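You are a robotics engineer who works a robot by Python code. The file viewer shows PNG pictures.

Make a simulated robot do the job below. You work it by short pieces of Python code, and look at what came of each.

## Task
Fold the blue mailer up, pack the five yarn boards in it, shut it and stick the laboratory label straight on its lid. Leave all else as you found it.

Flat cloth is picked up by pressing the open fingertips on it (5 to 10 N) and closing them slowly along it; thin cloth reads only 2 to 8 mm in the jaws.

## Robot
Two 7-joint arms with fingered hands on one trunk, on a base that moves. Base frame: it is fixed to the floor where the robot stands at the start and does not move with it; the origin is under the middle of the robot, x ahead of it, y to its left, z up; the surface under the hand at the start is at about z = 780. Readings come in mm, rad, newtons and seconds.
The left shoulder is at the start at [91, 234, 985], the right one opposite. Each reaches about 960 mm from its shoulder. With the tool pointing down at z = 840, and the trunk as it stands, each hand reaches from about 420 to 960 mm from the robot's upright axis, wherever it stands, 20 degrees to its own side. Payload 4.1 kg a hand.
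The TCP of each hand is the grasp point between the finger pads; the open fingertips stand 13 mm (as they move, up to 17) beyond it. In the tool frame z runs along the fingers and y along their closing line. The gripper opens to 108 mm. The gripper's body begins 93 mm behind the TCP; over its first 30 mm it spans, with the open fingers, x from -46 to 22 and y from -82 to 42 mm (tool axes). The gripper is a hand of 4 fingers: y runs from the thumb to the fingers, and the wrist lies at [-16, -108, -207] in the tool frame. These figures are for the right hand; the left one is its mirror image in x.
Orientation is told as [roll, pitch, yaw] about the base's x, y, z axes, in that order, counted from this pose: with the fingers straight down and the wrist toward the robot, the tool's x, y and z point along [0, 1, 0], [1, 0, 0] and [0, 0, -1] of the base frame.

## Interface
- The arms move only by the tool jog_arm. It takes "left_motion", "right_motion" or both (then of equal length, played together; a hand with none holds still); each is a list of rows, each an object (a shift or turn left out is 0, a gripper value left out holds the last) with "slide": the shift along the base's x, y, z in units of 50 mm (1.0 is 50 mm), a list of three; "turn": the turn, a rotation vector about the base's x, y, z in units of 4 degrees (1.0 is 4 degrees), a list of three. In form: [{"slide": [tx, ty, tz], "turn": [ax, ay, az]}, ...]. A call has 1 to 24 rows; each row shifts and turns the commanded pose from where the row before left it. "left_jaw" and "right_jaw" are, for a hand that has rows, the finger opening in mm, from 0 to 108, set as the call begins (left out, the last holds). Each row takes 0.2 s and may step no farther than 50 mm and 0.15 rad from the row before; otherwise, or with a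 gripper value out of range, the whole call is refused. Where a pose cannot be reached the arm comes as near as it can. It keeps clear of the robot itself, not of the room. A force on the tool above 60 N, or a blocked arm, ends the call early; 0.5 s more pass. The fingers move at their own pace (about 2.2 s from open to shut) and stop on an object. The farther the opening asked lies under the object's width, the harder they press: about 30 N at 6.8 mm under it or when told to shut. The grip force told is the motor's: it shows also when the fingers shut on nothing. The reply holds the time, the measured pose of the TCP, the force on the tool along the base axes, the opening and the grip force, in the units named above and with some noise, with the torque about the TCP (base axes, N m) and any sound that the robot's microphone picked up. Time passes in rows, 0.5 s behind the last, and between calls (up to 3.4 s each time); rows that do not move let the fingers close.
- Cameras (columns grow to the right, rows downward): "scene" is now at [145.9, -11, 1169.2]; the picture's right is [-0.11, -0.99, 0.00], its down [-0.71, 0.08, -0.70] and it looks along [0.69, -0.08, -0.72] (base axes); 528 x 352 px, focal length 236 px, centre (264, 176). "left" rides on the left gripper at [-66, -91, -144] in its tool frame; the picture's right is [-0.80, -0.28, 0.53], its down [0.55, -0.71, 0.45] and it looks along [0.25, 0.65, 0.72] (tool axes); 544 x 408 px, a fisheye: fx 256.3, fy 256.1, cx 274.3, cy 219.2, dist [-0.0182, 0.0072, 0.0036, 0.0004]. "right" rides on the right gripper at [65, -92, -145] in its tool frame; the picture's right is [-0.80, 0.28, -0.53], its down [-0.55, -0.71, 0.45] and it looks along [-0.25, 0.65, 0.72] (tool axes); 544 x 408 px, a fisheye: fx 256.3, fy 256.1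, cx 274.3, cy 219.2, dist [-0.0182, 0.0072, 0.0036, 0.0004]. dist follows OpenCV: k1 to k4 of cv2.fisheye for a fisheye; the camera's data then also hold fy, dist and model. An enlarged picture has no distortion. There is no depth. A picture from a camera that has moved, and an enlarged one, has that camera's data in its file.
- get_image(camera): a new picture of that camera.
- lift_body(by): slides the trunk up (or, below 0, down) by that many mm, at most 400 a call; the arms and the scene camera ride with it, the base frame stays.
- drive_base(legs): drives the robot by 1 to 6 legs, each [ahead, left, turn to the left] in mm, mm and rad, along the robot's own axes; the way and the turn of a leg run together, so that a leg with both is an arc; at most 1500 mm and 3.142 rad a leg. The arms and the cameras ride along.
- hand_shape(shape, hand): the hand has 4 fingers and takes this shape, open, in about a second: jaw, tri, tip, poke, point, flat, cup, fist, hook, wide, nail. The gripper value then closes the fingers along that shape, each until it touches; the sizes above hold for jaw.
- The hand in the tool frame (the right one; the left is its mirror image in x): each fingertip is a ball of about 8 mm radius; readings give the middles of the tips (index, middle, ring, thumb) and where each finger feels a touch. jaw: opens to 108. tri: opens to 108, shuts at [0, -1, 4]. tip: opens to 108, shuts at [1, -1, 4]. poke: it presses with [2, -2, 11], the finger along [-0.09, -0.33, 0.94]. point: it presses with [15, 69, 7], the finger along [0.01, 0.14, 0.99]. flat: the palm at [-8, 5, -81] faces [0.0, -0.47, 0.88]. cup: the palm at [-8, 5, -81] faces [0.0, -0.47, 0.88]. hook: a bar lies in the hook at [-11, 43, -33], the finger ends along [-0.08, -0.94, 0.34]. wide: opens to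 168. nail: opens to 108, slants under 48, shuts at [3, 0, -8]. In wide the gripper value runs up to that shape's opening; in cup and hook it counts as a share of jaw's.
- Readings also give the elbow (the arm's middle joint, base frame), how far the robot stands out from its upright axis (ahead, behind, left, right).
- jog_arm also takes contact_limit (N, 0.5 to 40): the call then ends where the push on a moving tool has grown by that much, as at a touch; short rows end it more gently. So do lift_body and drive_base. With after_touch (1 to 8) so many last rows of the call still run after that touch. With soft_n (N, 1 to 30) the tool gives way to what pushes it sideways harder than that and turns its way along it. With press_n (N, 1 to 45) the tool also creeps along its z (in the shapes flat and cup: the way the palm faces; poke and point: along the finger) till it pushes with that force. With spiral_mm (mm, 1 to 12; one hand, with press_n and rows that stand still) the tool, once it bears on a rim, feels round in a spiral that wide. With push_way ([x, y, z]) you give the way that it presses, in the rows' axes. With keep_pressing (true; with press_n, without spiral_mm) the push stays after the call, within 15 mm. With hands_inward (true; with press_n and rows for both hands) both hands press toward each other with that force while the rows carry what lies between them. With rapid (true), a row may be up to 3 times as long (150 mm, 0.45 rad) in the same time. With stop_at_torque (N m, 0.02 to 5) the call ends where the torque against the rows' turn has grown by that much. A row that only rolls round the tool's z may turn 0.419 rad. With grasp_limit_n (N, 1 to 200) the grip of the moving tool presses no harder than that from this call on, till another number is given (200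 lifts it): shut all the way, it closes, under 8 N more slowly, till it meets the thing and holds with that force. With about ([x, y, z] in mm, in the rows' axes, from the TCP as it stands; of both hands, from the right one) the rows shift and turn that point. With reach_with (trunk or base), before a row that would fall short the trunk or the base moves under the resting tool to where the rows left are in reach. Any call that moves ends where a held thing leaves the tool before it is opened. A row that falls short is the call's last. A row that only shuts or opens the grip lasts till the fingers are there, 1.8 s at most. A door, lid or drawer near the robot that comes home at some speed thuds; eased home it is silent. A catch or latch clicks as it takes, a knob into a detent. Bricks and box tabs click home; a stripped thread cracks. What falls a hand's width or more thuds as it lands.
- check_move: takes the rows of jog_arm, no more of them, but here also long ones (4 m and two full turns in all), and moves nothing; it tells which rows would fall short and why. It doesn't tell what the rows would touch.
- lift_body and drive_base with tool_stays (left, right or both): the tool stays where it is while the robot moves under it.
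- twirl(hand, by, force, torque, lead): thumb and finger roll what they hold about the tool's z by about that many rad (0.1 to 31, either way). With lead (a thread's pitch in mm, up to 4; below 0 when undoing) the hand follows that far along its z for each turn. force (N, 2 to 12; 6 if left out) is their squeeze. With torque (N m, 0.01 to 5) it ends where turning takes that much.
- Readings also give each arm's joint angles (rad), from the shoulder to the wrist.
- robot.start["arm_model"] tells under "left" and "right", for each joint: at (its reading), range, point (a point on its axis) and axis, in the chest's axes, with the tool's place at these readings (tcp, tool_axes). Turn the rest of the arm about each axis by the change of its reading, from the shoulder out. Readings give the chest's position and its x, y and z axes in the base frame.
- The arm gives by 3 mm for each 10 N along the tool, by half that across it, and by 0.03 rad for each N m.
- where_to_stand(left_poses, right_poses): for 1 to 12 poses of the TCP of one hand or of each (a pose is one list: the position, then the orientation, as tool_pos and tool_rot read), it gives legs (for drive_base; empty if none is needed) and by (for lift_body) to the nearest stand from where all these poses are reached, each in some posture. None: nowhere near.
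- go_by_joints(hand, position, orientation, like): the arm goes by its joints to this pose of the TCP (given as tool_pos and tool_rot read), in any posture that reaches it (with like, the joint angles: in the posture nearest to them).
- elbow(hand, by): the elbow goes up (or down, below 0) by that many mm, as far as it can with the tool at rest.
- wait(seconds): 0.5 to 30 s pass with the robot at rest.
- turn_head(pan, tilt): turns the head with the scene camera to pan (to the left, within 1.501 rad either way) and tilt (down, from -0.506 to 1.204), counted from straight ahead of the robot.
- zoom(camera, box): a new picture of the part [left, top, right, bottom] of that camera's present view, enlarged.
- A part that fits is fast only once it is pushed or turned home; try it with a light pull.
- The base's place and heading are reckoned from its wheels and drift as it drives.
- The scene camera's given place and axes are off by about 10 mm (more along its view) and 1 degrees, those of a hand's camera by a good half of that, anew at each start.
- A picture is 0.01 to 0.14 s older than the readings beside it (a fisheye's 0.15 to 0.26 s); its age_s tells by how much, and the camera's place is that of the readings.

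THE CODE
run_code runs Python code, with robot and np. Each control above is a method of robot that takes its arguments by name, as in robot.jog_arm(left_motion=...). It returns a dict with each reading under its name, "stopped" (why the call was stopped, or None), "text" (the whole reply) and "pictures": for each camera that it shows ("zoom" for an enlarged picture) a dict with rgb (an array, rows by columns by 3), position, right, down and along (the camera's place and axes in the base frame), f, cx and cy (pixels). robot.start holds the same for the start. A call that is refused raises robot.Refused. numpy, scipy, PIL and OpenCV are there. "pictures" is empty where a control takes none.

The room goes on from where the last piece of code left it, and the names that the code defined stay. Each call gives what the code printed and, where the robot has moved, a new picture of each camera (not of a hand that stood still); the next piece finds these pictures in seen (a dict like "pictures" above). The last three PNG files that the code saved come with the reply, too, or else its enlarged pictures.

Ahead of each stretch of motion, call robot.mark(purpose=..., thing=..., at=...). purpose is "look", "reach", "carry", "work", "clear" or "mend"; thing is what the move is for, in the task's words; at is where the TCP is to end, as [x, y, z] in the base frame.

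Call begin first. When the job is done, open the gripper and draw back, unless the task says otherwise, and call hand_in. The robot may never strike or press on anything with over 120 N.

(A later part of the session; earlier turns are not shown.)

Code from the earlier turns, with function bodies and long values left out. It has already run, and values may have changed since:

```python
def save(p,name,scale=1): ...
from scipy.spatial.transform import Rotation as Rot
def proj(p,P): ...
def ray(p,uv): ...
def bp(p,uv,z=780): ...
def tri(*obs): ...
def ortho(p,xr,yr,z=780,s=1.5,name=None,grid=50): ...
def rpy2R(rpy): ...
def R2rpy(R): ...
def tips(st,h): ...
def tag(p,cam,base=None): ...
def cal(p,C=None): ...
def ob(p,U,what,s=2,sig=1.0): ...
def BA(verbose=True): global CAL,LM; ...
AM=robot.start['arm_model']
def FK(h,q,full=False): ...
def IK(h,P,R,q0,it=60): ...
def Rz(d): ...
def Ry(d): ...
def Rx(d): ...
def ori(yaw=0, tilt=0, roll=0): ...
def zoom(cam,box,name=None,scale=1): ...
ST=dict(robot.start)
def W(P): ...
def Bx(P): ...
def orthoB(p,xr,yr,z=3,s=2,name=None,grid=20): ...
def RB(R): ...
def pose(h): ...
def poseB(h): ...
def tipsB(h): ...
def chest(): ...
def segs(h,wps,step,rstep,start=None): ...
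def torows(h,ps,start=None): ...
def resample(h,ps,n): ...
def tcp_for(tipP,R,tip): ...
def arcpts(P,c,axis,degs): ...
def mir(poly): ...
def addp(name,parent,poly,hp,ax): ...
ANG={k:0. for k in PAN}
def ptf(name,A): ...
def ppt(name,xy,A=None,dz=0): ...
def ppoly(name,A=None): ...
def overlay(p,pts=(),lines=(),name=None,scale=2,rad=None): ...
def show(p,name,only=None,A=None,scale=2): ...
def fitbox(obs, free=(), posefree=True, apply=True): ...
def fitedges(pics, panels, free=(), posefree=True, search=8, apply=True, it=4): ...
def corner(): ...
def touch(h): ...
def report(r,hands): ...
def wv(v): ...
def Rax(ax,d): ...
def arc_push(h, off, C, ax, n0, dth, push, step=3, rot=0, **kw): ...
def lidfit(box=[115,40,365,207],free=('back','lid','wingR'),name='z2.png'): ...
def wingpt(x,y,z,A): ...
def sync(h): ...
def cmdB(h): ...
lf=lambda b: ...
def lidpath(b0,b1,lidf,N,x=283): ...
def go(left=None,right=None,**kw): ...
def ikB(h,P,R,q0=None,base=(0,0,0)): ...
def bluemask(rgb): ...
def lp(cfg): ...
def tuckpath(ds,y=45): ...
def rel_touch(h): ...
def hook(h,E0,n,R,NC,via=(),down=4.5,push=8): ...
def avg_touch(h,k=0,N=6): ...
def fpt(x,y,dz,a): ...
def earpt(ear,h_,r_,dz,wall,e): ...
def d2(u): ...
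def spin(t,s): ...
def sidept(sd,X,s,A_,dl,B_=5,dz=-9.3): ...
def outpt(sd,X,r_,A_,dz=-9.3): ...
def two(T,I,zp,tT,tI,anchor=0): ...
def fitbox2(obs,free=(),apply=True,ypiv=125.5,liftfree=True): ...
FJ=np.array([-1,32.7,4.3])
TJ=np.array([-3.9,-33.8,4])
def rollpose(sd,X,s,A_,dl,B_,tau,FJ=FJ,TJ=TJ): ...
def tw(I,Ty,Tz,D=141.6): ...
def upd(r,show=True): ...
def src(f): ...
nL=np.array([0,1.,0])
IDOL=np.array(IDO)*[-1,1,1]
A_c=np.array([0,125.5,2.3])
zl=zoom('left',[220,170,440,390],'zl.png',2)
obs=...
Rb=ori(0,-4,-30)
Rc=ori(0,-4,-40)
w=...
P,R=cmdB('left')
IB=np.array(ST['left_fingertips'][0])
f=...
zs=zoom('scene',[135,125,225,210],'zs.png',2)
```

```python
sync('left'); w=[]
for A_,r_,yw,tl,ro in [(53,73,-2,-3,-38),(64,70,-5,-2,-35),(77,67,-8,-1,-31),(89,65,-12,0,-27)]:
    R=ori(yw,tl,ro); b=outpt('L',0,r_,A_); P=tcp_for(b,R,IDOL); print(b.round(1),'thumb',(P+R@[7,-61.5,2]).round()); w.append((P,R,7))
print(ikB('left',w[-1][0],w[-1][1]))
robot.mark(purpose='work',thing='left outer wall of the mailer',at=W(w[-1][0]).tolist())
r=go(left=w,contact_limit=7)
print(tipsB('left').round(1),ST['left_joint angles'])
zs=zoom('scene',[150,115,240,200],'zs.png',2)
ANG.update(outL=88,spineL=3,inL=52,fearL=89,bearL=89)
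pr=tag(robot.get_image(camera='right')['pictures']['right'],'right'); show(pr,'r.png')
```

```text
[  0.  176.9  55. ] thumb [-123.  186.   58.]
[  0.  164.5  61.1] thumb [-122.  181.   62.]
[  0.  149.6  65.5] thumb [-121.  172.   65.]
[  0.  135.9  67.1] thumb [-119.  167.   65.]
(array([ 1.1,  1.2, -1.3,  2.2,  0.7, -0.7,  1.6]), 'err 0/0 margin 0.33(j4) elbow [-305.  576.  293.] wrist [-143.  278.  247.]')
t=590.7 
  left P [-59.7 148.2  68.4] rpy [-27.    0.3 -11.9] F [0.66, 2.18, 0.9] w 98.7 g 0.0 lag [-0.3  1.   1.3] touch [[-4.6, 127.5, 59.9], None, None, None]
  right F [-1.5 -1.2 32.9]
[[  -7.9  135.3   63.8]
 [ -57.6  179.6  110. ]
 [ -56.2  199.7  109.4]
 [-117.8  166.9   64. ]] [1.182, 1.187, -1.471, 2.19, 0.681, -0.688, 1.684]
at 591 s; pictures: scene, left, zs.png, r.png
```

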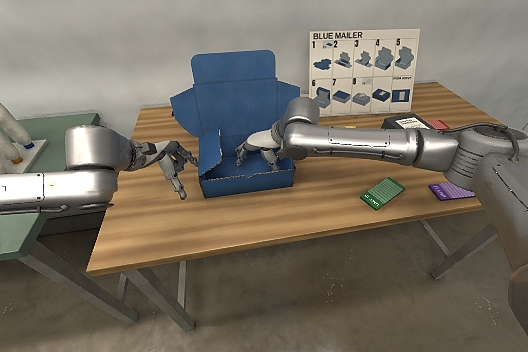

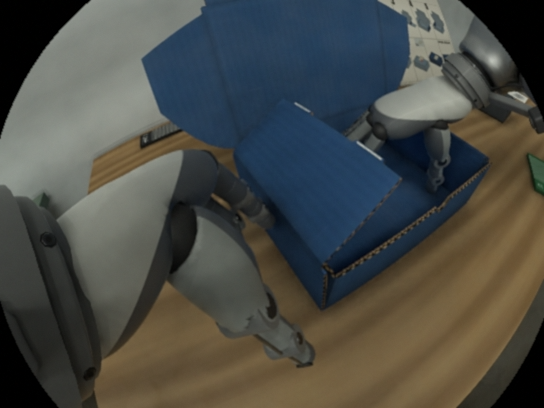

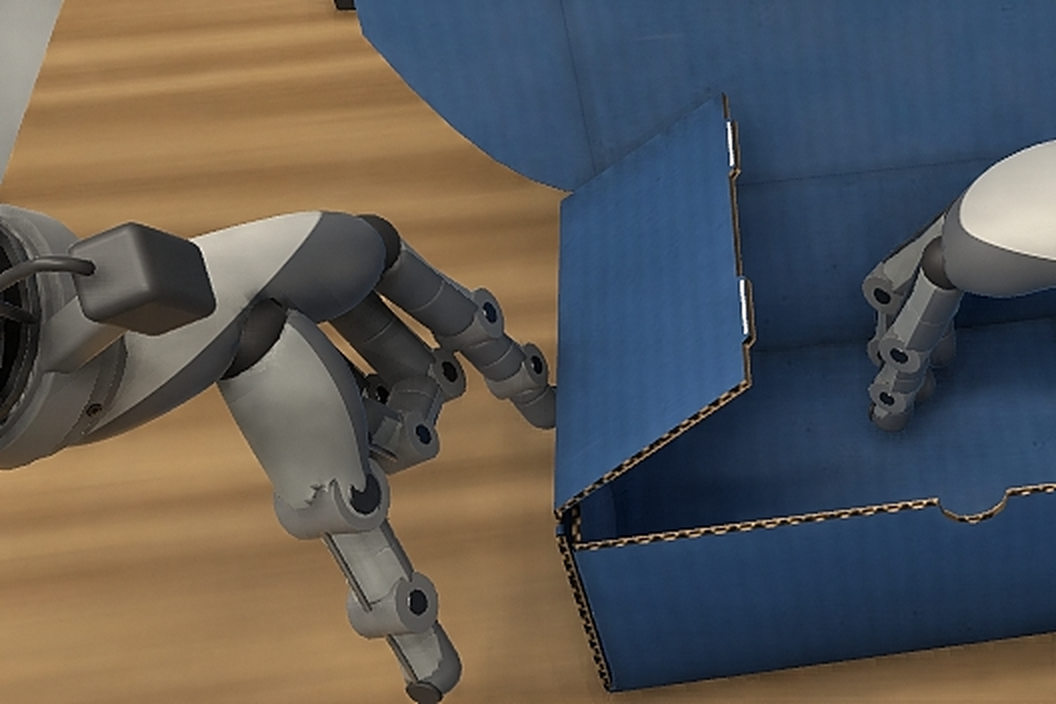

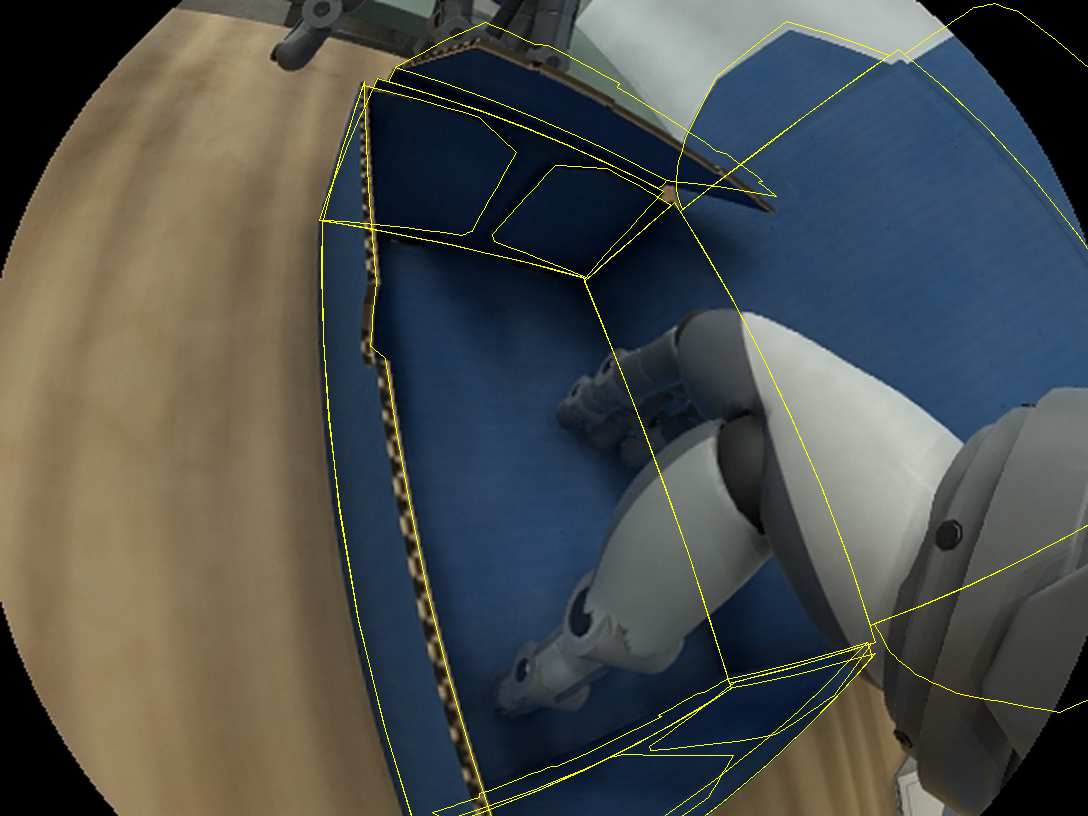

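```python
print(np.round(AM['left']['range'],2).tolist())
def simpath(h,w,q0=None,step=15,rstep=0.1,every=3):
    q=np.array(ST[h+'_joint angles'] if q0 is None else q0); P0,R0_=poseB(h); k=0
    for it in w:
        P1=np.array(it[0],float); R1=it[1]; rv=Rot.from_matrix(R1@R0_.T).as_rotvec()
        n=int(max(np.linalg.norm(P1-P0)/step,np.linalg.norm(rv)/rstep))+1; dm=0
        for i in range(1,n+1):
            qn,t=ikB(h,P0+(P1-P0)*i/n,Rot.from_rotvec(rv*i/n).as_matrix()@R0_,q); dm=max(dm,np.abs(qn-q).max()); q=qn
        print(P1.round(),np.round(q,2).tolist(),'dmax %.2f'%dm,t); P0,R0_=P1,R1
    return q
tail=[((-15,232,84),ori(-90,42)),((-15,180,85),ori(-90,42)),((-15,110,85),ori(-90,36)),((-15,102,70),ori(-90,17)),((-15,123,50),ori(-90,0)),((-15,125,45),ori(-90,-7))]
simpath('left',[((-28,235,88),ori(-30,1,-12)),((-25,247,88),ori(-45,2,-4)),((-17,250,88),ori(-78,18))]+tail)
print()
simpath('left',[((-28,235,88),ori(-30,1,-5)),((-25,247,88),ori(-55,0,5)),((-17,250,88),ori(-90,0,5)),((-17,245,88),ori(-93,22,3))]+tail)
print()
simpath('left',[((-28,235,88),ori(-25,10,-25)),((-25,247,88),ori(-45,28,-20)),((-17,250,88),ori(-70,40,-8))]+tail)
```

```text
[[-1.15, 2.97], [-0.4, 2.57], [-2.57, 2.57], [0.03, 2.51], [-2.86, 2.86], [-2.01, 2.01], [-3.0, 3.0]]
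[-28. 235.  88.] [1.04, 1.23, -1.12, 2.08, 1.18, -0.82, 0.78] dmax 0.18 err 0/0 margin 0.44(j4) elbow [-326.  595.  305.] wrist [-95. 342. 285.]
[-25. 247.  88.] [1.03, 1.23, -1.07, 2.04, 1.3, -0.84, 0.38] dmax 0.13 err 0/0 margin 0.47(j4) elbow [-326.  595.  303.] wrist [-85. 350. 289.]
[-17. 250.  88.] [0.71, 1.0, -0.48, 1.78, 1.82, -1.1, -0.68] dmax 0.17 err 0/0 margin 0.73(j4) elbow [-336.  573.  194.] wrist [-36. 417. 251.]
[-15. 232.  84.] [0.6, 0.66, -0.07, 1.48, 2.01, -1.44, -1.07] dmax 0.12 err 0/0 margin 0.57(j6) elbow [-332.  496.   96.] wrist [  1. 451. 165.]
[-15. 180.  85.] [0.61, 0.6, -0.11, 1.55, 1.93, -1.37, -1.01] dmax 0.02 err 0/0 margin 0.64(j6) elbow [-325.  472.   85.] wrist [  1. 399. 166.]
[-15. 110.  85.] [0.69, 0.57, -0.28, 1.62, 1.8, -1.24, -0.88] dmax 0.04 err 0/0 margin 0.76(j6) elbow [-302.  451.   95.] wrist [  1. 319. 189.]
[-15. 102.  70.] [0.87, 0.69, -0.59, 1.68, 1.68, -1.19, -0.68] dmax 0.09 err 0/0 margin 0.82(j6) elbow [-267.  468.  161.] wrist [  1. 266. 236.]
[-15. 123.  50.] [1.05, 0.78, -0.89, 1.69, 1.62, -1.19, -0.55] dmax 0.10 err 0/0 margin 0.81(j6) elbow [-241.  473.  225.] wrist [  1. 231. 257.]
[-15. 125.  45.] [1.15, 0.79, -1.04, 1.68, 1.61, -1.19, -0.49] dmax 0.08 err 0/0 margin 0.82(j6) elbow [-228.  464.  256.] wrist [  1. 207. 264.]

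[-28. 235.  88.] [1.06, 1.22, -1.15, 2.12, 1.03, -0.91, 0.84] dmax 0.18 err 0/0 margin 0.40(j4) elbow [-320.  590.  305.] wrist [-108.  320.  291.]
[-25. 247.  88.] [1.05, 1.21, -1.09, 2.06, 1.27, -0.89, 0.21] dmax 0.13 err 0/0 margin 0.45(j4) elbow [-319.  589.  305.] wrist [-89. 334. 296.]
[-17. 250.  88.] [1.01, 1.07, -0.84, 1.79, 1.79, -1.17, -0.74] dmax 0.15 err 0/0 margin 0.73(j4) elbow [-295.  562.  272.] wrist [-19. 358. 296.]
[-17. 245.  88.] [0.74, 0.9, -0.39, 1.62, 1.95, -1.32, -0.98] dmax 0.12 err 0/0 margin 0.69(j6) elbow [-317.  545.  174.] wrist [ -2. 423. 240.]
[-15. 232.  84.] [0.6, 0.67, -0.08, 1.48, 2.01, -1.43, -1.07] dmax 0.09 err 0/0 margin 0.57(j6) elbow [-332.  496.   97.] wrist [  1. 451. 165.]
[-15. 180.  85.] [0.61, 0.6, -0.11, 1.55, 1.93, -1.37, -1.01] dmax 0.02 err 0/0 margin 0.64(j6) elbow [-325.  472.   85.] wrist [  1. 399. 166.]
[-15. 110.  85.] [0.69, 0.57, -0.28, 1.62, 1.8, -1.24, -0.88] dmax 0.04 err 0/0 margin 0.76(j6) elbow [-302.  451.   95.] wrist [  1. 319. 189.]
[-15. 102.  70.] [0.87, 0.69, -0.59, 1.68, 1.68, -1.19, -0.68] dmax 0.09 err 0/0 margin 0.82(j6) elbow [-267.  468.  161.] wrist [  1. 266. 236.]
[-15. 123.  50.] [1.05, 0.78, -0.89, 1.69, 1.62, -1.19, -0.55] dmax 0.10 err 0/0 margin 0.81(j6) elbow [-241.  473.  225.] wrist [  1. 231. 257.]
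[-15. 125.  45.] [1.15, 0.79, -1.04, 1.68, 1.61, -1.19, -0.49] dmax 0.08 err 0/0 margin 0.82(j6) elbow [-228.  464.  256.] wrist [  1. 207. 264.]

[-28. 235.  88.] [0.91, 1.3, -1.1, 2.08, 1.14, -0.5, 0.87] dmax 0.15 err 0/0 margin 0.43(j4) elbow [-359.  618.  294.] wrist [-110.  386.  247.]
[-25. 247.  88.] [0.6, 1.18, -0.61, 1.95, 1.81, -0.55, -0.22] dmax 0.29 err 0/0 margin 0.57(j4) elbow [-388.  618.  215.] wrist [-95. 438. 204.]
[-17. 250.  88.] [0.47, 0.69, -0.02, 1.7, 1.85, -1.24, -0.78] dmax 0.21 err 0/0 margin 0.77(j6) elbow [-373.  515.   76.] wrist [-48. 466. 174.]
[-15. 232.  84.] [0.6, 0.65, -0.06, 1.48, 2.0, -1.45, -1.06] dmax 0.09 err 0/0 margin 0.56(j6) elbow [-332.  493.   94.] wrist [  1. 451. 165.]
[-15. 180.  85.] [0.61, 0.6, -0.11, 1.55, 1.93, -1.37, -1.01] dmax 0.02 err 0/0 margin 0.64(j6) elbow [-325.  472.   85.] wrist [  1. 399. 166.]
[-15. 110.  85.] [0.69, 0.57, -0.28, 1.62, 1.8, -1.24, -0.88] dmax 0.04 err 0/0 margin 0.76(j6) elbow [-302.  451.   95.] wrist [  1. 319. 189.]
[-15. 102.  70.] [0.87, 0.69, -0.59, 1.68, 1.68, -1.19, -0.68] dmax 0.09 err 0/0 margin 0.82(j6) elbow [-267.  468.  161.] wrist [  1. 266. 236.]
[-15. 123.  50.] [1.05, 0.78, -0.89, 1.69, 1.62, -1.19, -0.55] dmax 0.10 err 0/0 margin 0.81(j6) elbow [-241.  473.  225.] wrist [  1. 231. 257.]
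[-15. 125.  45.] [1.15, 0.79, -1.04, 1.68, 1.61, -1.19, -0.49] dmax 0.08 err 0/0 margin 0.82(j6) elbow [-228.  464.  256.] wrist [  1. 207. 264.]
at 591 s; pictures: none, as the robot has not moved
```

```python
sync('left'); P,R=cmdB('left')
robot.mark(purpose='reach',thing='left inner wall of the mailer',at=W([-15,232,84]).tolist())
r=go(left=[(P+[3,22,2],ori(-14,0,-25),16),((-42,208,78),ori(-22,0,-16),24),((-28,240,88),ori(-34,0,-5),26)],quiet=True)
r=upd(robot.hand_shape(shape='jaw',hand='left'),False); sync('left')
w=[((-23,250,88),ori(-60,0,3),30),((-17,252,88),ori(-88,4,4),30),((-17,246,87),ori(-92,22,2),30),((-15,232,84),ori(-90,42),30)]
go(left=w,check=True)
r=go(left=w,left_jaw=52)
print(tipsB('left').round(1),ST['left_fingertips'],ST['left_joint angles'],Bx(np.array(ST['left_elbow'])))
ANG.update(outL=48,spineL=3,inL=54,fearL=81,bearL=83)
pl=tag(robot.get_image(camera='left')['pictures']['left'],'left'); show(pl,'l.png')
zs=zoom('scene',[140,115,230,200]); show(zs,'zs.png',only=['outL','inL','front','back'])
```

```text
14 rows: every row is in reach
left fingertips at the last pose, as now bent (base frame): [[665.0, 403.0, 898.0], [681.0, 397.0, 899.0], [699.0, 394.0, 899.0], [710.0, 481.0, 821.0]]
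t=597.9 
  left P [-15.  232.1  85.4] rpy [  0.1 -42.2 -89.6] F [0.4, -0.49, -0.4] w 51.1 g 0.1 lag [ 0.  -0.1 -1.4] touch None
  right F [ 0.4  0.  32.7]
[[-24.  205.4 104.7]
 [ -4.8 205.5 104.8]
 [ 12.7 207.4 108.3]
 [-12.5 254.8  59.5]] [[-9.1, 32.7, 3.6], [10.1, 32.8, 3.6], [27.6, 33.8, -0.2], [2.7, -34.2, 4.0]] [0.857, 1.056, -0.792, 1.414, 2.665, -1.082, -1.461] [-314.   566.9  237.1]
at 598 s; pictures: scene, left, l.png, zs.png
```

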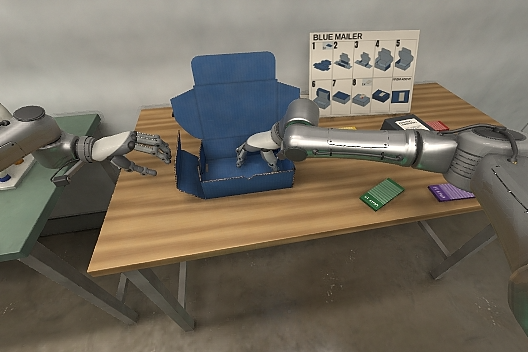

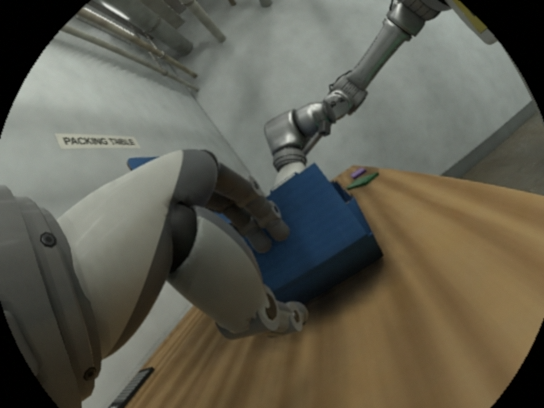

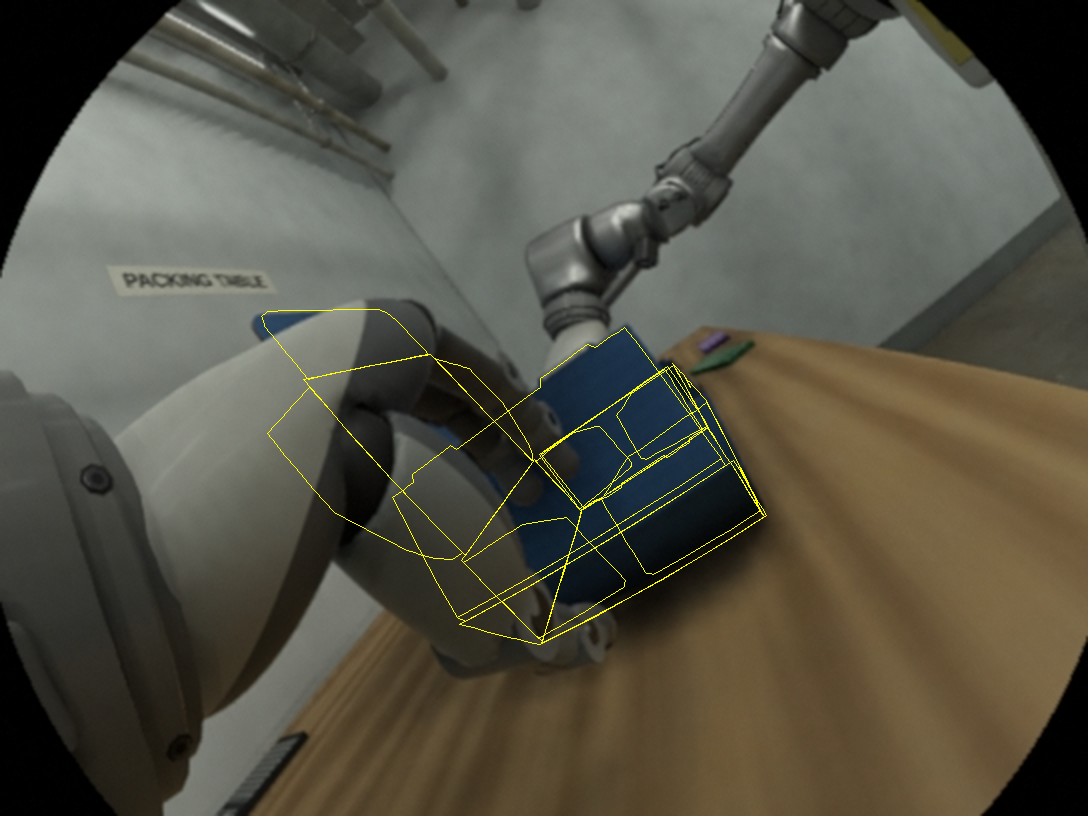

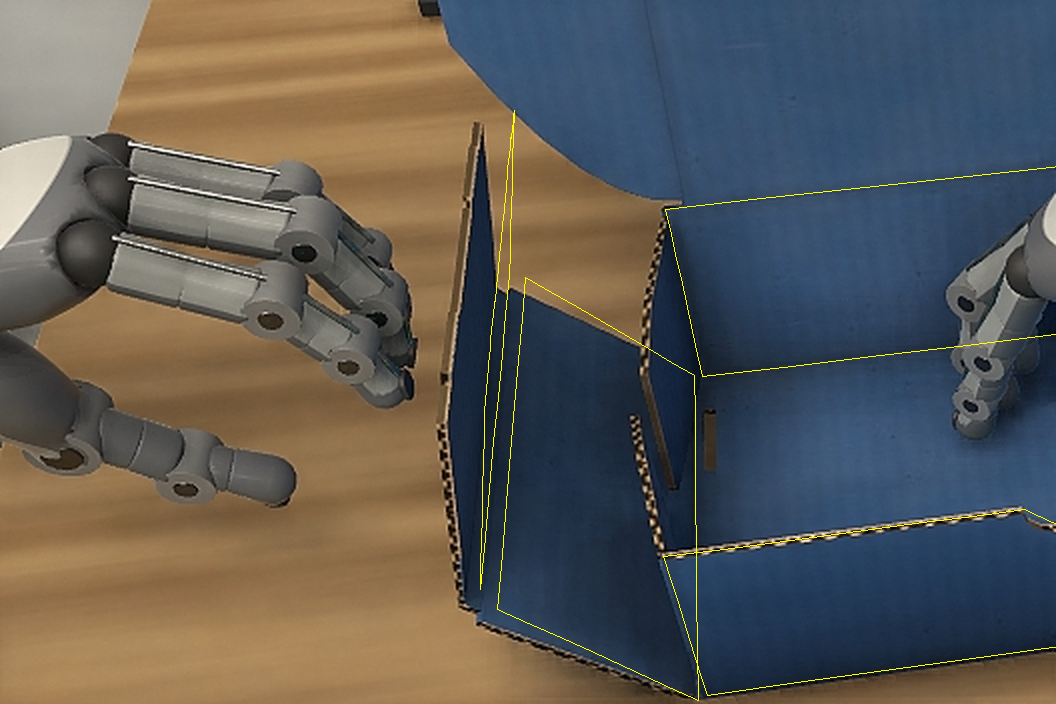

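```python
FJL=FJ*[-1,1,1]; TJL=TJ*[-1,1,1]; sync('left')
w=[]
for A_,dl,s,B_,tau in [(46,56,39,3,42),(58,65,37,5,42),(70,74,37,7,42),(80,83,39,9,42),(87,92,44,10,36)]:
    w.append(rollpose('L',-10,s,A_,dl,B_,tau,FJL,TJL)+(9,))
robot.mark(purpose='work',thing='left inner wall of the mailer',at=W(w[-1][0]).tolist())
r=go(left=w,contact_limit=7)
print(tipsB('left').round(1),ST['left_joint angles'])
ANG.update(outL=87,spineL=10,inL=82,fearL=88,bearL=88)
pr=tag(robot.get_image(camera='right')['pictures']['right'],'right'); show(pr,'r.png',only=['outL','inL','front','back'])
zs=zoom('scene',[170,115,260,200],'zs.png',2)
```

```text
(46, 56, 39, 42) ball [-10. 184. 103.] thumb [ -7. 234.  59.] gap 29.7 r 116
(58, 65, 37, 42) ball [-10. 157. 110.] thumb [ -7. 207.  65.] gap 26.0 r 97
(70, 74, 37, 42) ball [-10. 129. 111.] thumb [ -7. 179.  66.] gap 18.6 r 78
(80, 83, 39, 42) ball [-10. 104. 105.] thumb [ -7. 154.  61.] gap 8.6 r 63
(87, 92, 44, 36) ball [-10.  85.  96.] thumb [ -7. 139.  57.] gap 1.2 r 55
t=603.9 
  left P [-11.1 114.1  79.6] rpy [ -0.3 -36.3 -90.1] F [-0.29, 0.75, -0.1] w 51.1 g 0.0 lag [ 0.1 -0.3  0.7] touch [None, [-3.1, 80.2, 86.8], None, None]
  right F [-0.5 -1.5 32.5]
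[[-19.9  85.7  96.2]
 [ -1.8  85.3  94.7]
 [ 16.5  86.8  99.6]
 [ -8.4 139.3  56.1]] [0.922, 0.885, -0.803, 1.567, 2.318, -0.885, -1.143]
at 604 s; pictures: scene, left, r.png, zs.png
```

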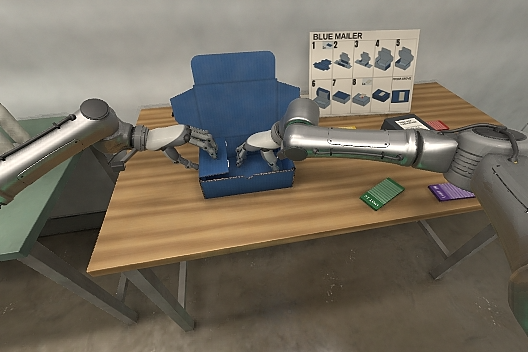

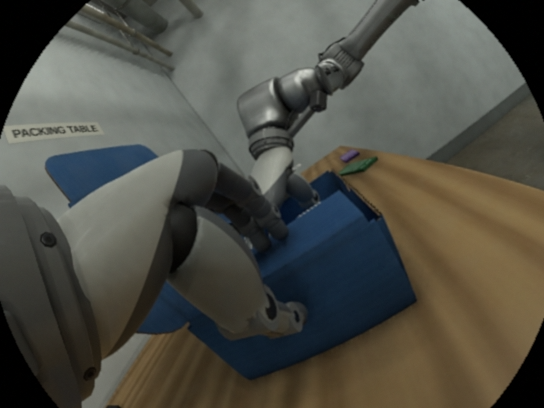

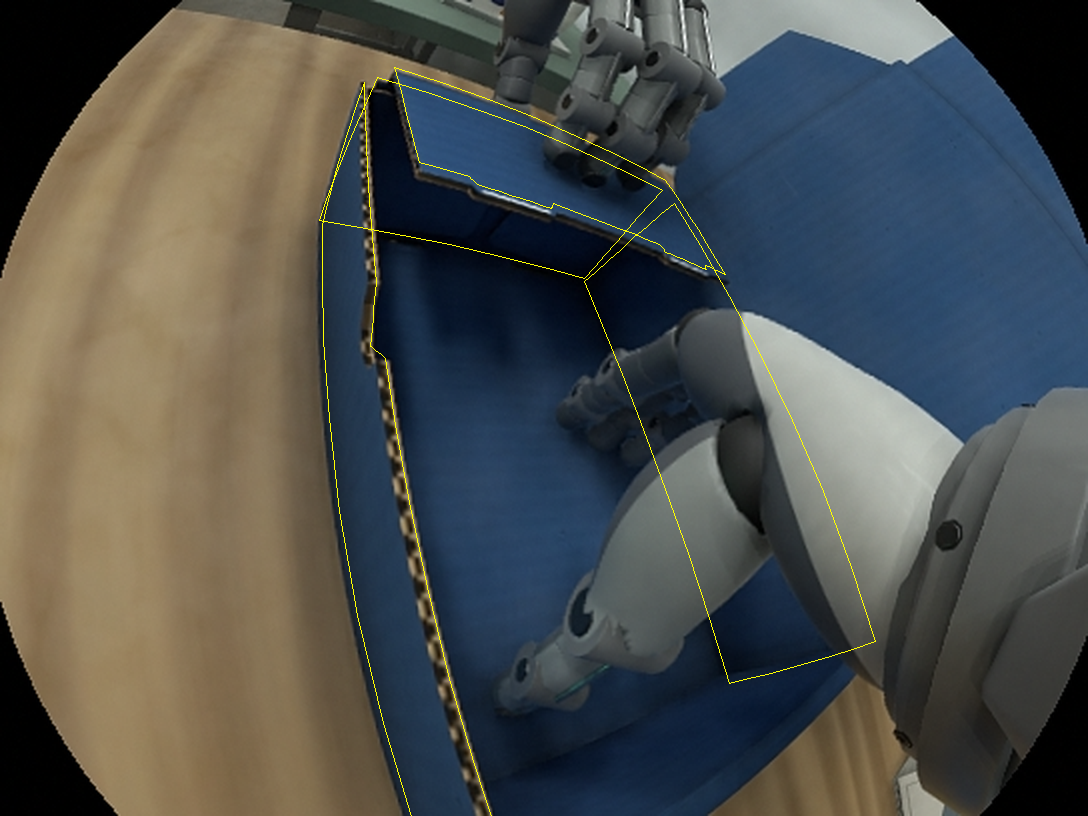

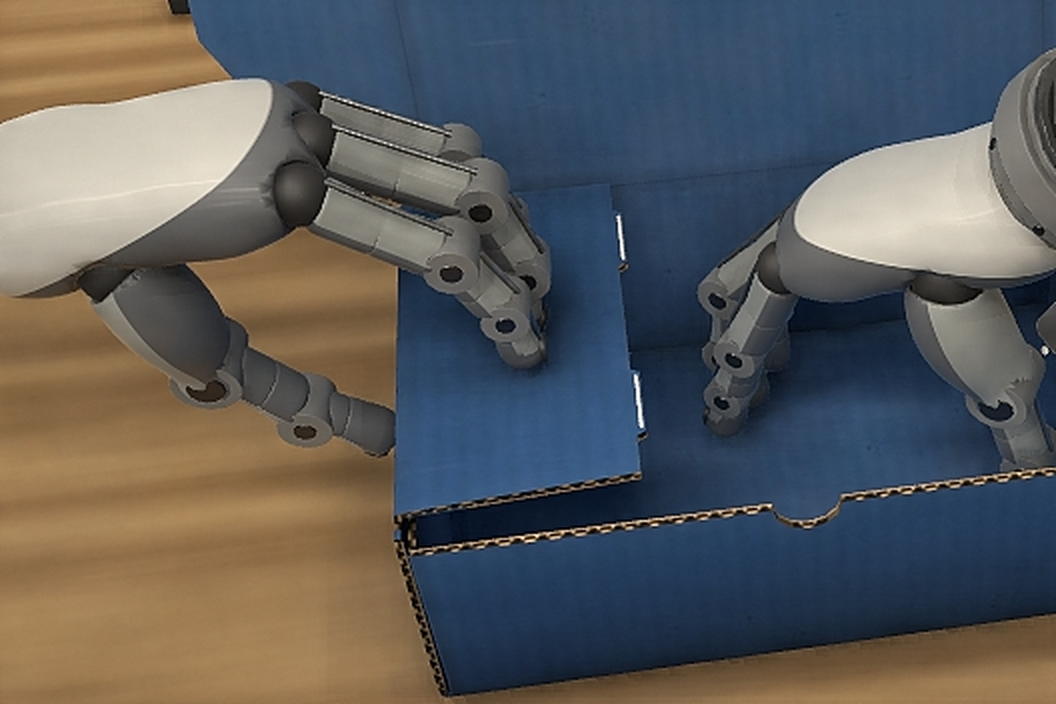

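```python
sync('left'); w=[]
for T,tau in [((-8,137.3,55),26),((-8,136.5,52),15),((-8,136.5,51),8),((-8,137,50),3)]:
    R=ori(-90,tau); P=tcp_for(T,R,TJL); w.append((P,R,4))
robot.mark(purpose='work',thing='left inner wall of the mailer',at=W([-11,122,50]).tolist())
r=go(left=w,rstep=0.06,contact_limit=9)
print(tipsB('left').round(1))
zs=zoom('scene',[170,115,260,200],'zs.png',2)
zr=zoom('right',[170,20,370,180],'zr.png',2)
```

```text
t=608.1 
  left P [-11.5 102.1  54. ] rpy [  0.5  -3.  -90. ] F [0.47, -0.68, 0.1] w 52.3 g 0.1 lag [-0.4  1.4  1.8] touch [None, [-4.5, 68.6, 43.2], None, [-8.8, 129.0, 49.8]]
  right F [ 0.2 -0.2 31.9]
[[-20.2  69.2  52.2]
 [ -2.   68.   52. ]
 [ 16.1  68.3  56.2]
 [ -8.6 136.   49. ]]
at 609 s; pictures: scene, left, zs.png, zr.png
```

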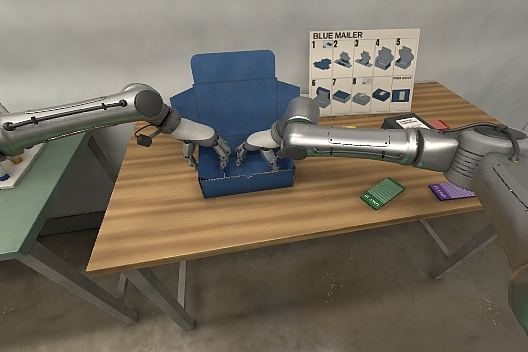

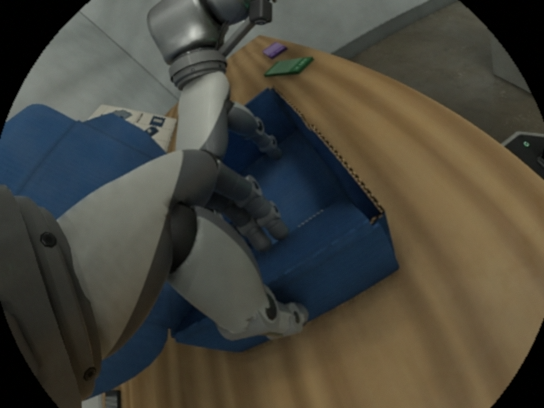

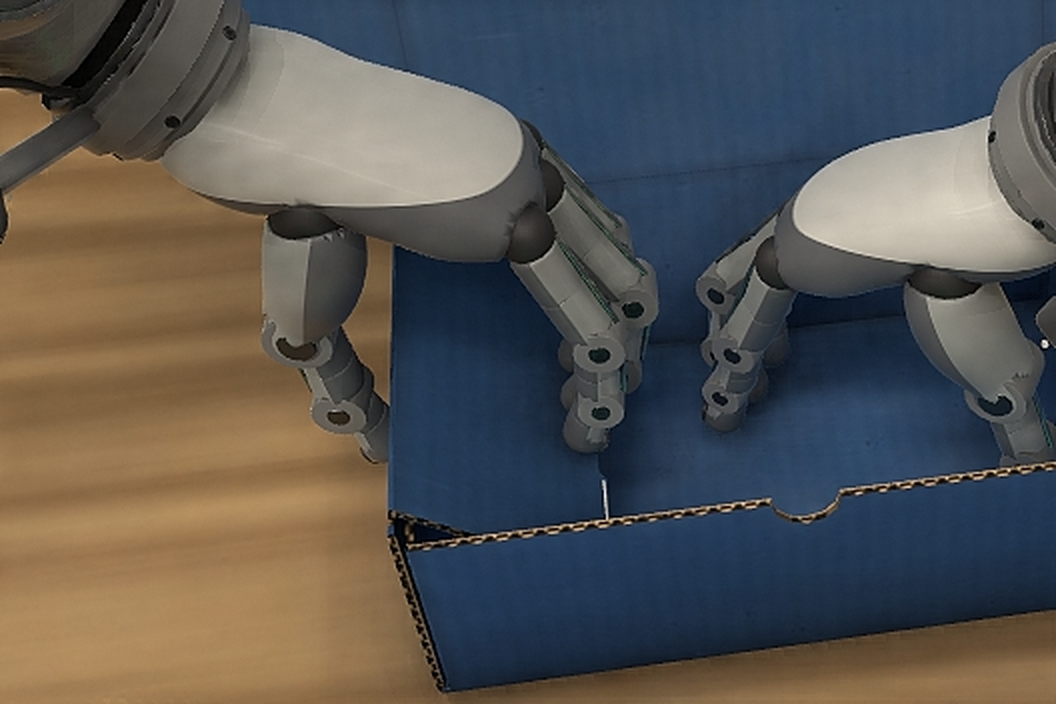

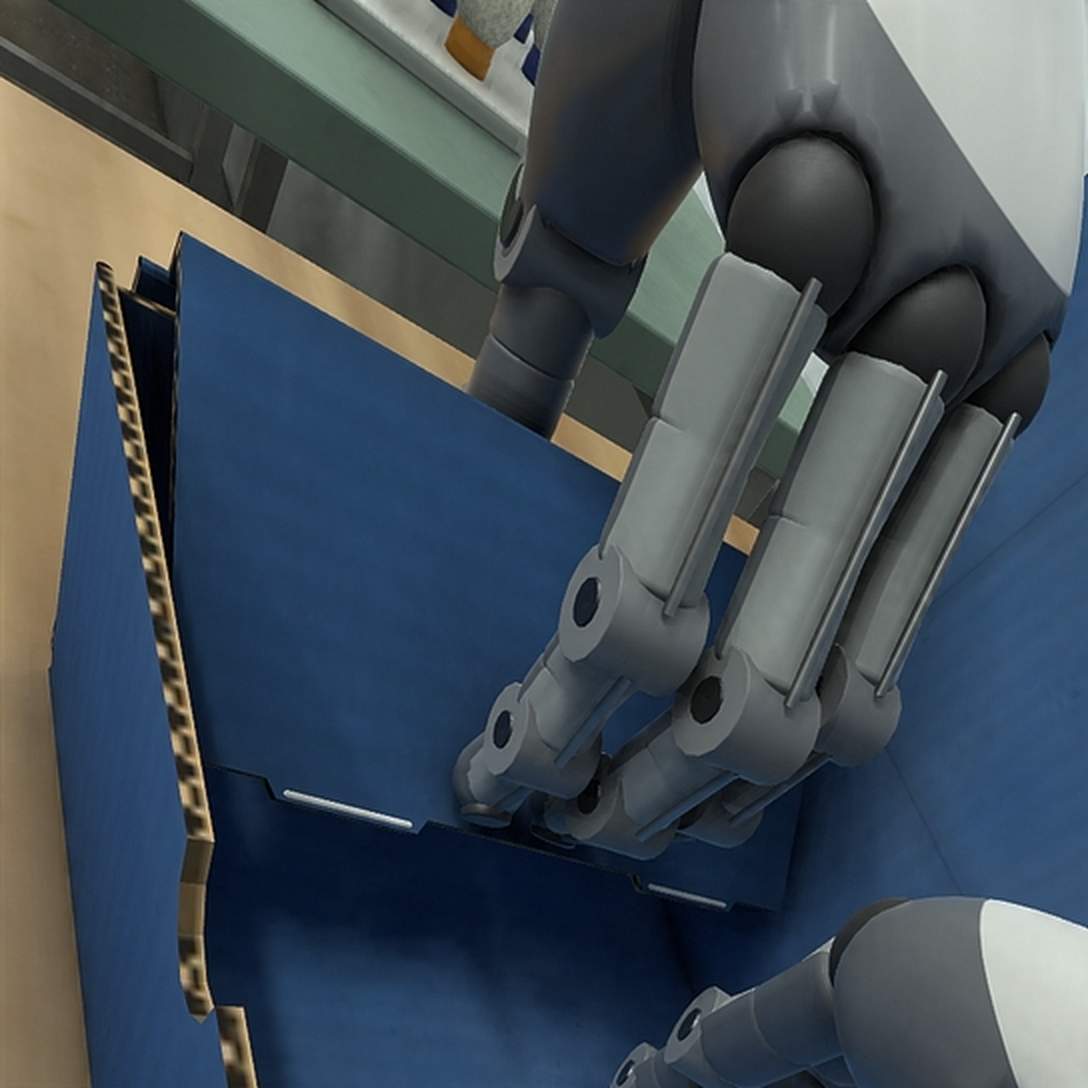

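```python
w=[((-11.5,110,53),ori(-90,2)),((-11.5,116,50),ori(-90,1)),((-11.5,120.5,49),ori(-90,0)),((-11.5,122.5,49),ori(-90,0))]
r=go(left=w,hold=8,left_jaw=0,grasp_limit_n=14)
print(tipsB('left').round(1),ST['left_fingertips'])
zs=zoom('scene',[170,115,260,200],'zs.png',2)
zr=zoom('right',[170,20,370,180],'zr.png',2)
```

```text
t=613.5 
  left P [-11.3 119.4  47.7] rpy [  0.2   0.2 -90. ] F [-0.01, -4.03, 0.32] w 32.9 g 5.4 lag [-0.2  3.1  1.3] touch [[-19.0, 98.7, 39.6], [-1.7, 98.4, 39.9], None, None]
  right F [ 0.   0.3 33.1]
[[-19.5  93.2  42.7]
 [ -1.6  92.3  42.8]
 [ 16.4  94.   48.2]
 [-10.2 139.3  45.9]] [[-8.2, 26.2, 4.9], [9.7, 27.1, 4.9], [27.7, 25.4, -0.5], [1.1, -19.9, 1.9]]
at 614 s; pictures: scene, left, zs.png, zr.png
```

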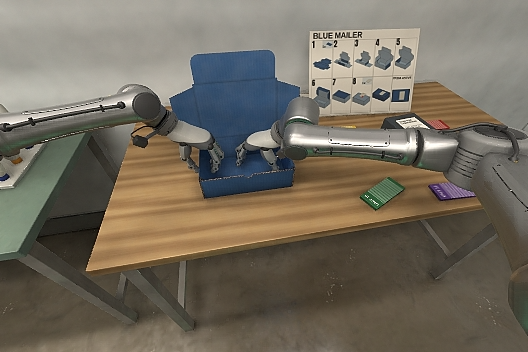

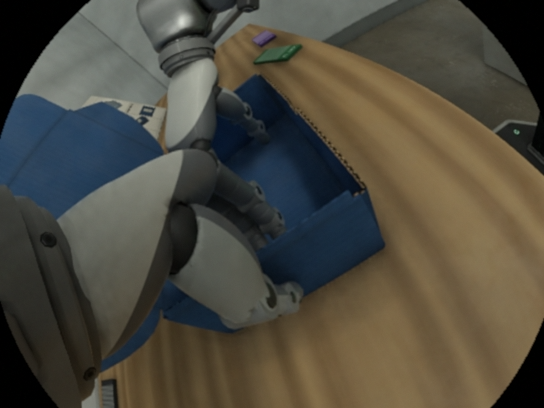

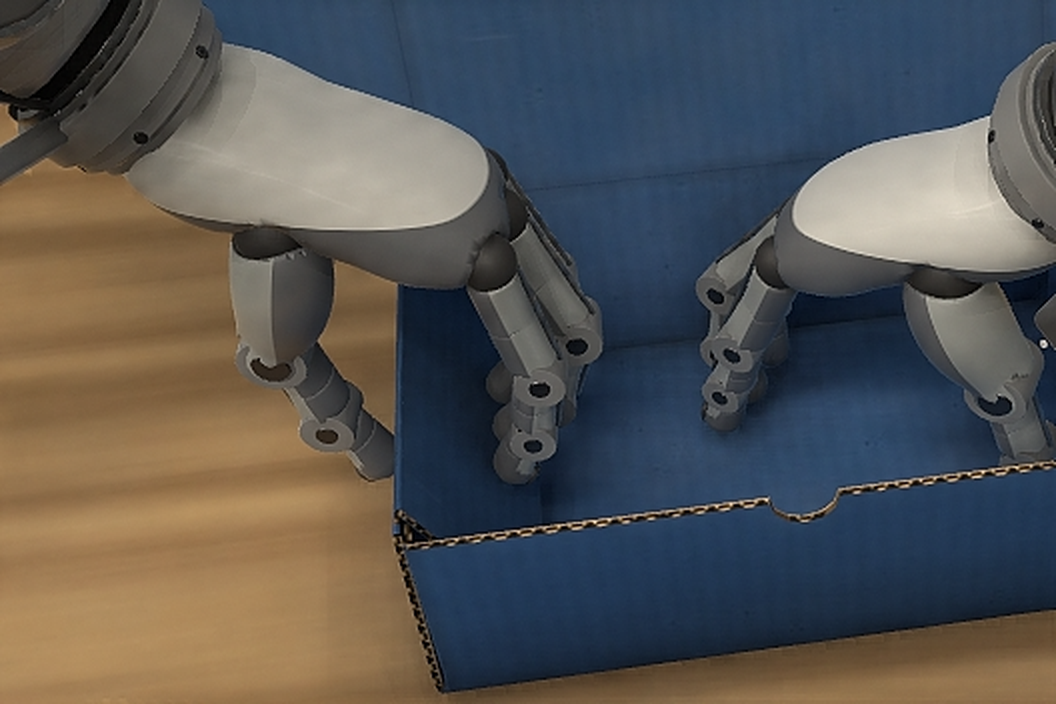

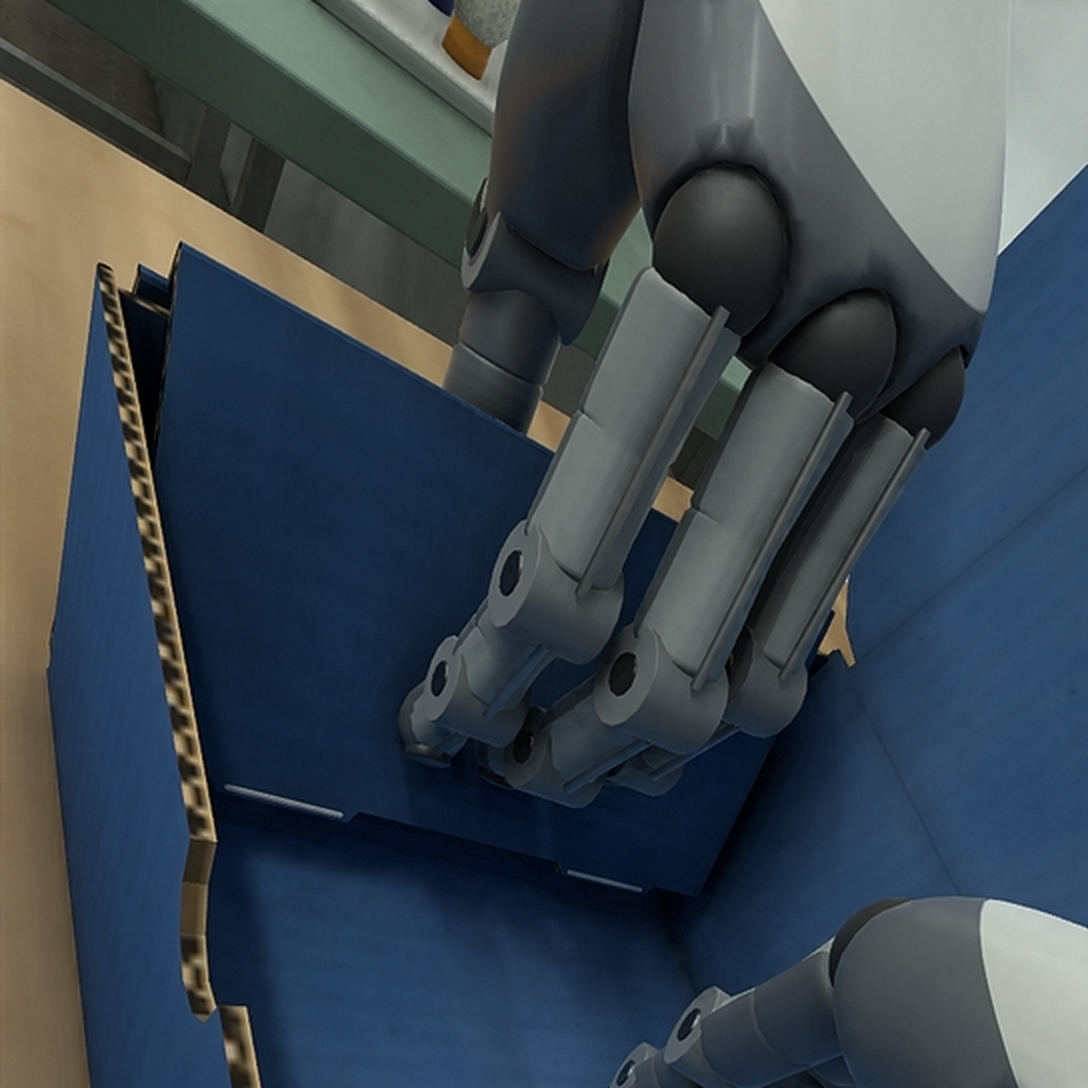

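```python
r=go(left=[((-11.5,121.5,48),ori(-90,0))],hold=7,left_jaw=0,grasp_limit_n=18)
print(tipsB('left').round(1),ST['left_fingertips'])
zs=zoom('scene',[170,115,260,200],'zs.png',2)
zr=zoom('right',[170,20,370,180],'zr.png',2)
```

```text
t=618.0 
  left P [-12.7 118.6  47. ] rpy [  0.5   0.3 -90. ] F [0.69, -4.47, 0.88] w 32.6 g 5.2 lag [1.2 2.9 1. ] touch [[-21.0, 97.4, 39.7], [-2.3, 99.0, 39.8], [14.5, 100.8, 43.5], None]
  right F [-0.1  0.6 33.2]
[[-21.7  92.2  42. ]
 [ -2.6  92.8  43.1]
 [ 14.3  94.5  46.5]
 [-11.3 138.1  45.3]] [[-9.0, 26.5, 4.8], [10.1, 25.8, 3.9], [27.0, 24.1, 0.6], [1.4, -19.5, 1.8]]
at 619 s; pictures: scene, zs.png, zr.png
```

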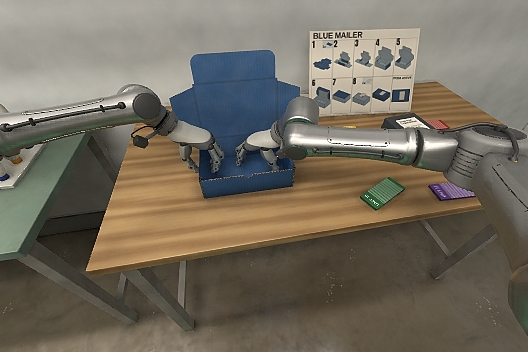

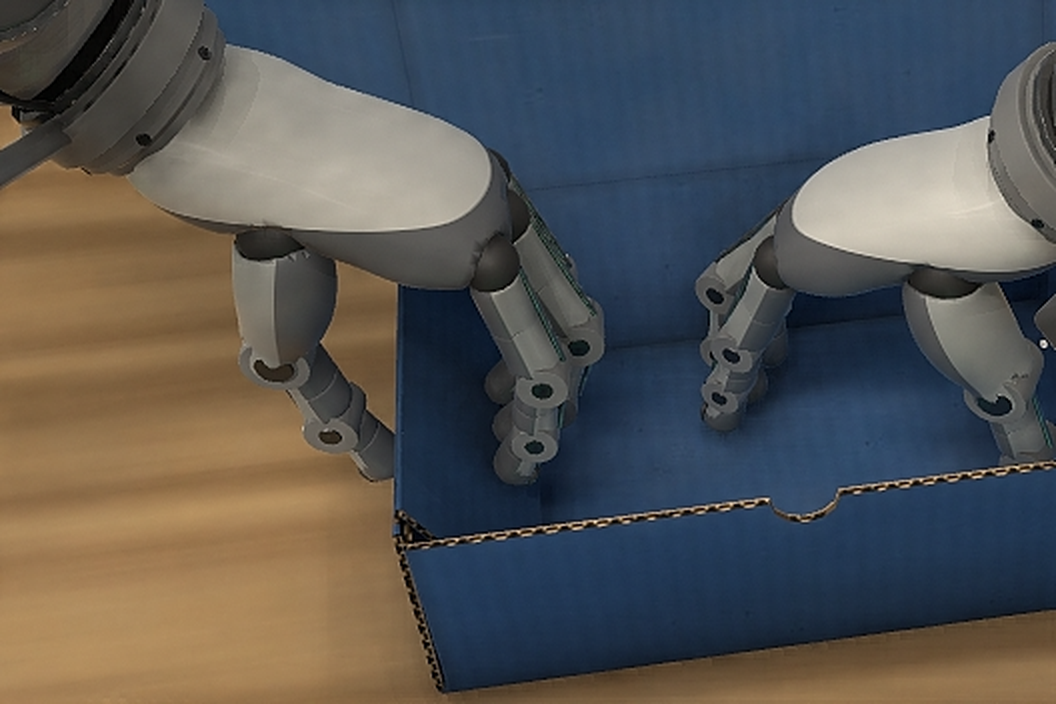

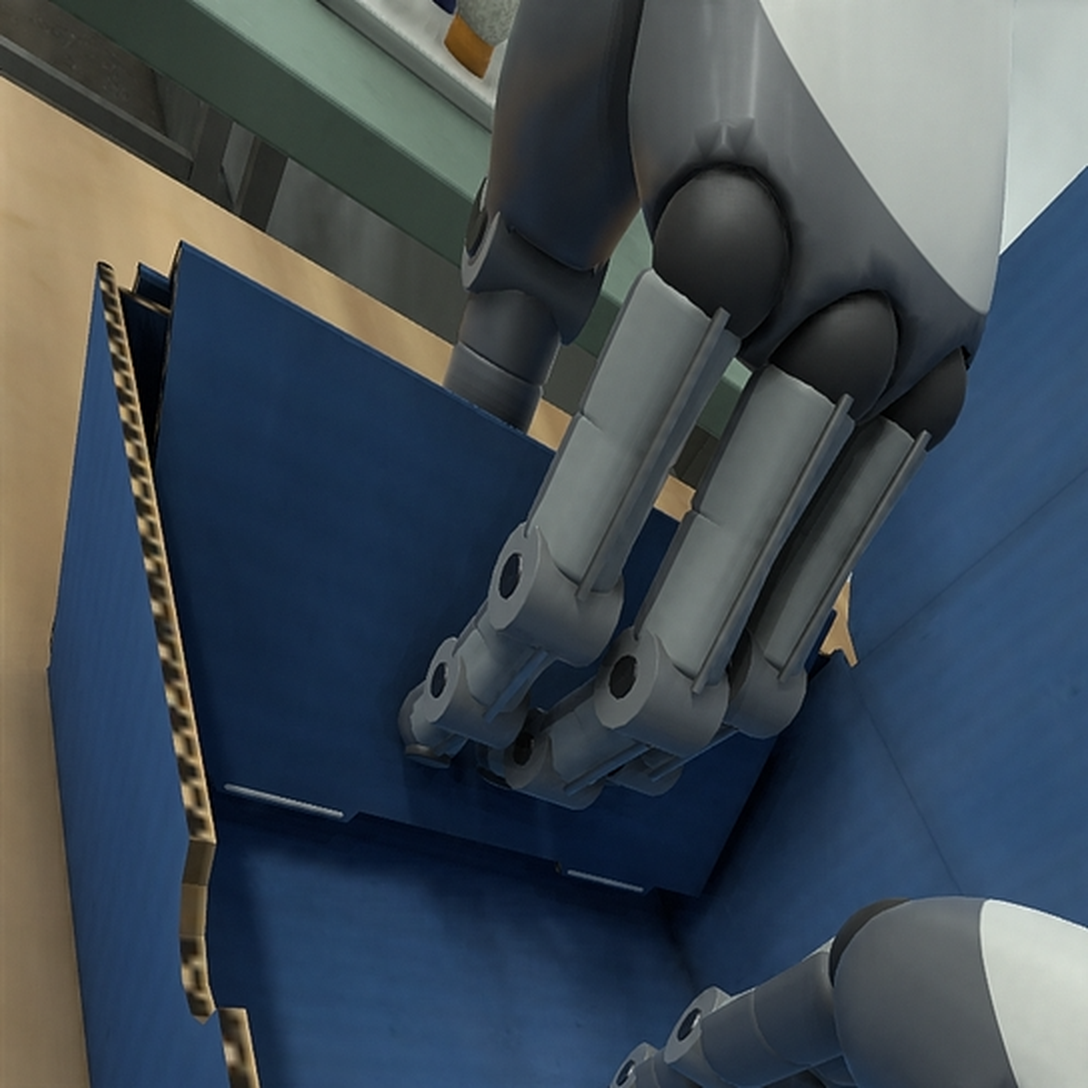

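```python
r=go(left=[((-11.5,136,45),ori(-90,0),2.5)],hold=1,contact_limit=10)
print(tipsB('left').round(1),ST['left_fingertips'])
zs=zoom('scene',[170,115,260,200],'zs.png',2)
zr=zoom('right',[170,20,370,180],'zr.png',2)
```

```text
t=622.5 
  left P [-11.6 130.1  43.6] rpy [  0.5   0.2 -90.2] F [0.73, -14.18, 0.9] w 34.5 g 11.0 lag [0.1 5.9 1.4] touch [[-20.9, 106.1, 37.2], [-2.0, 107.2, 37.2], [15.4, 107.1, 42.1], None]
  right F [ 0.1  2.2 34.3]
[[-20.3 101.   38.4]
 [ -1.9 100.1  38.6]
 [ 15.5 101.   42.4]
 [-12.  143.2  42. ]] [[-8.6, 29.1, 5.0], [9.8, 30.0, 5.0], [27.2, 29.0, 1.3], [-0.4, -13.1, 1.6]]
at 623 s; pictures: scene, left, zs.png, zr.png
```

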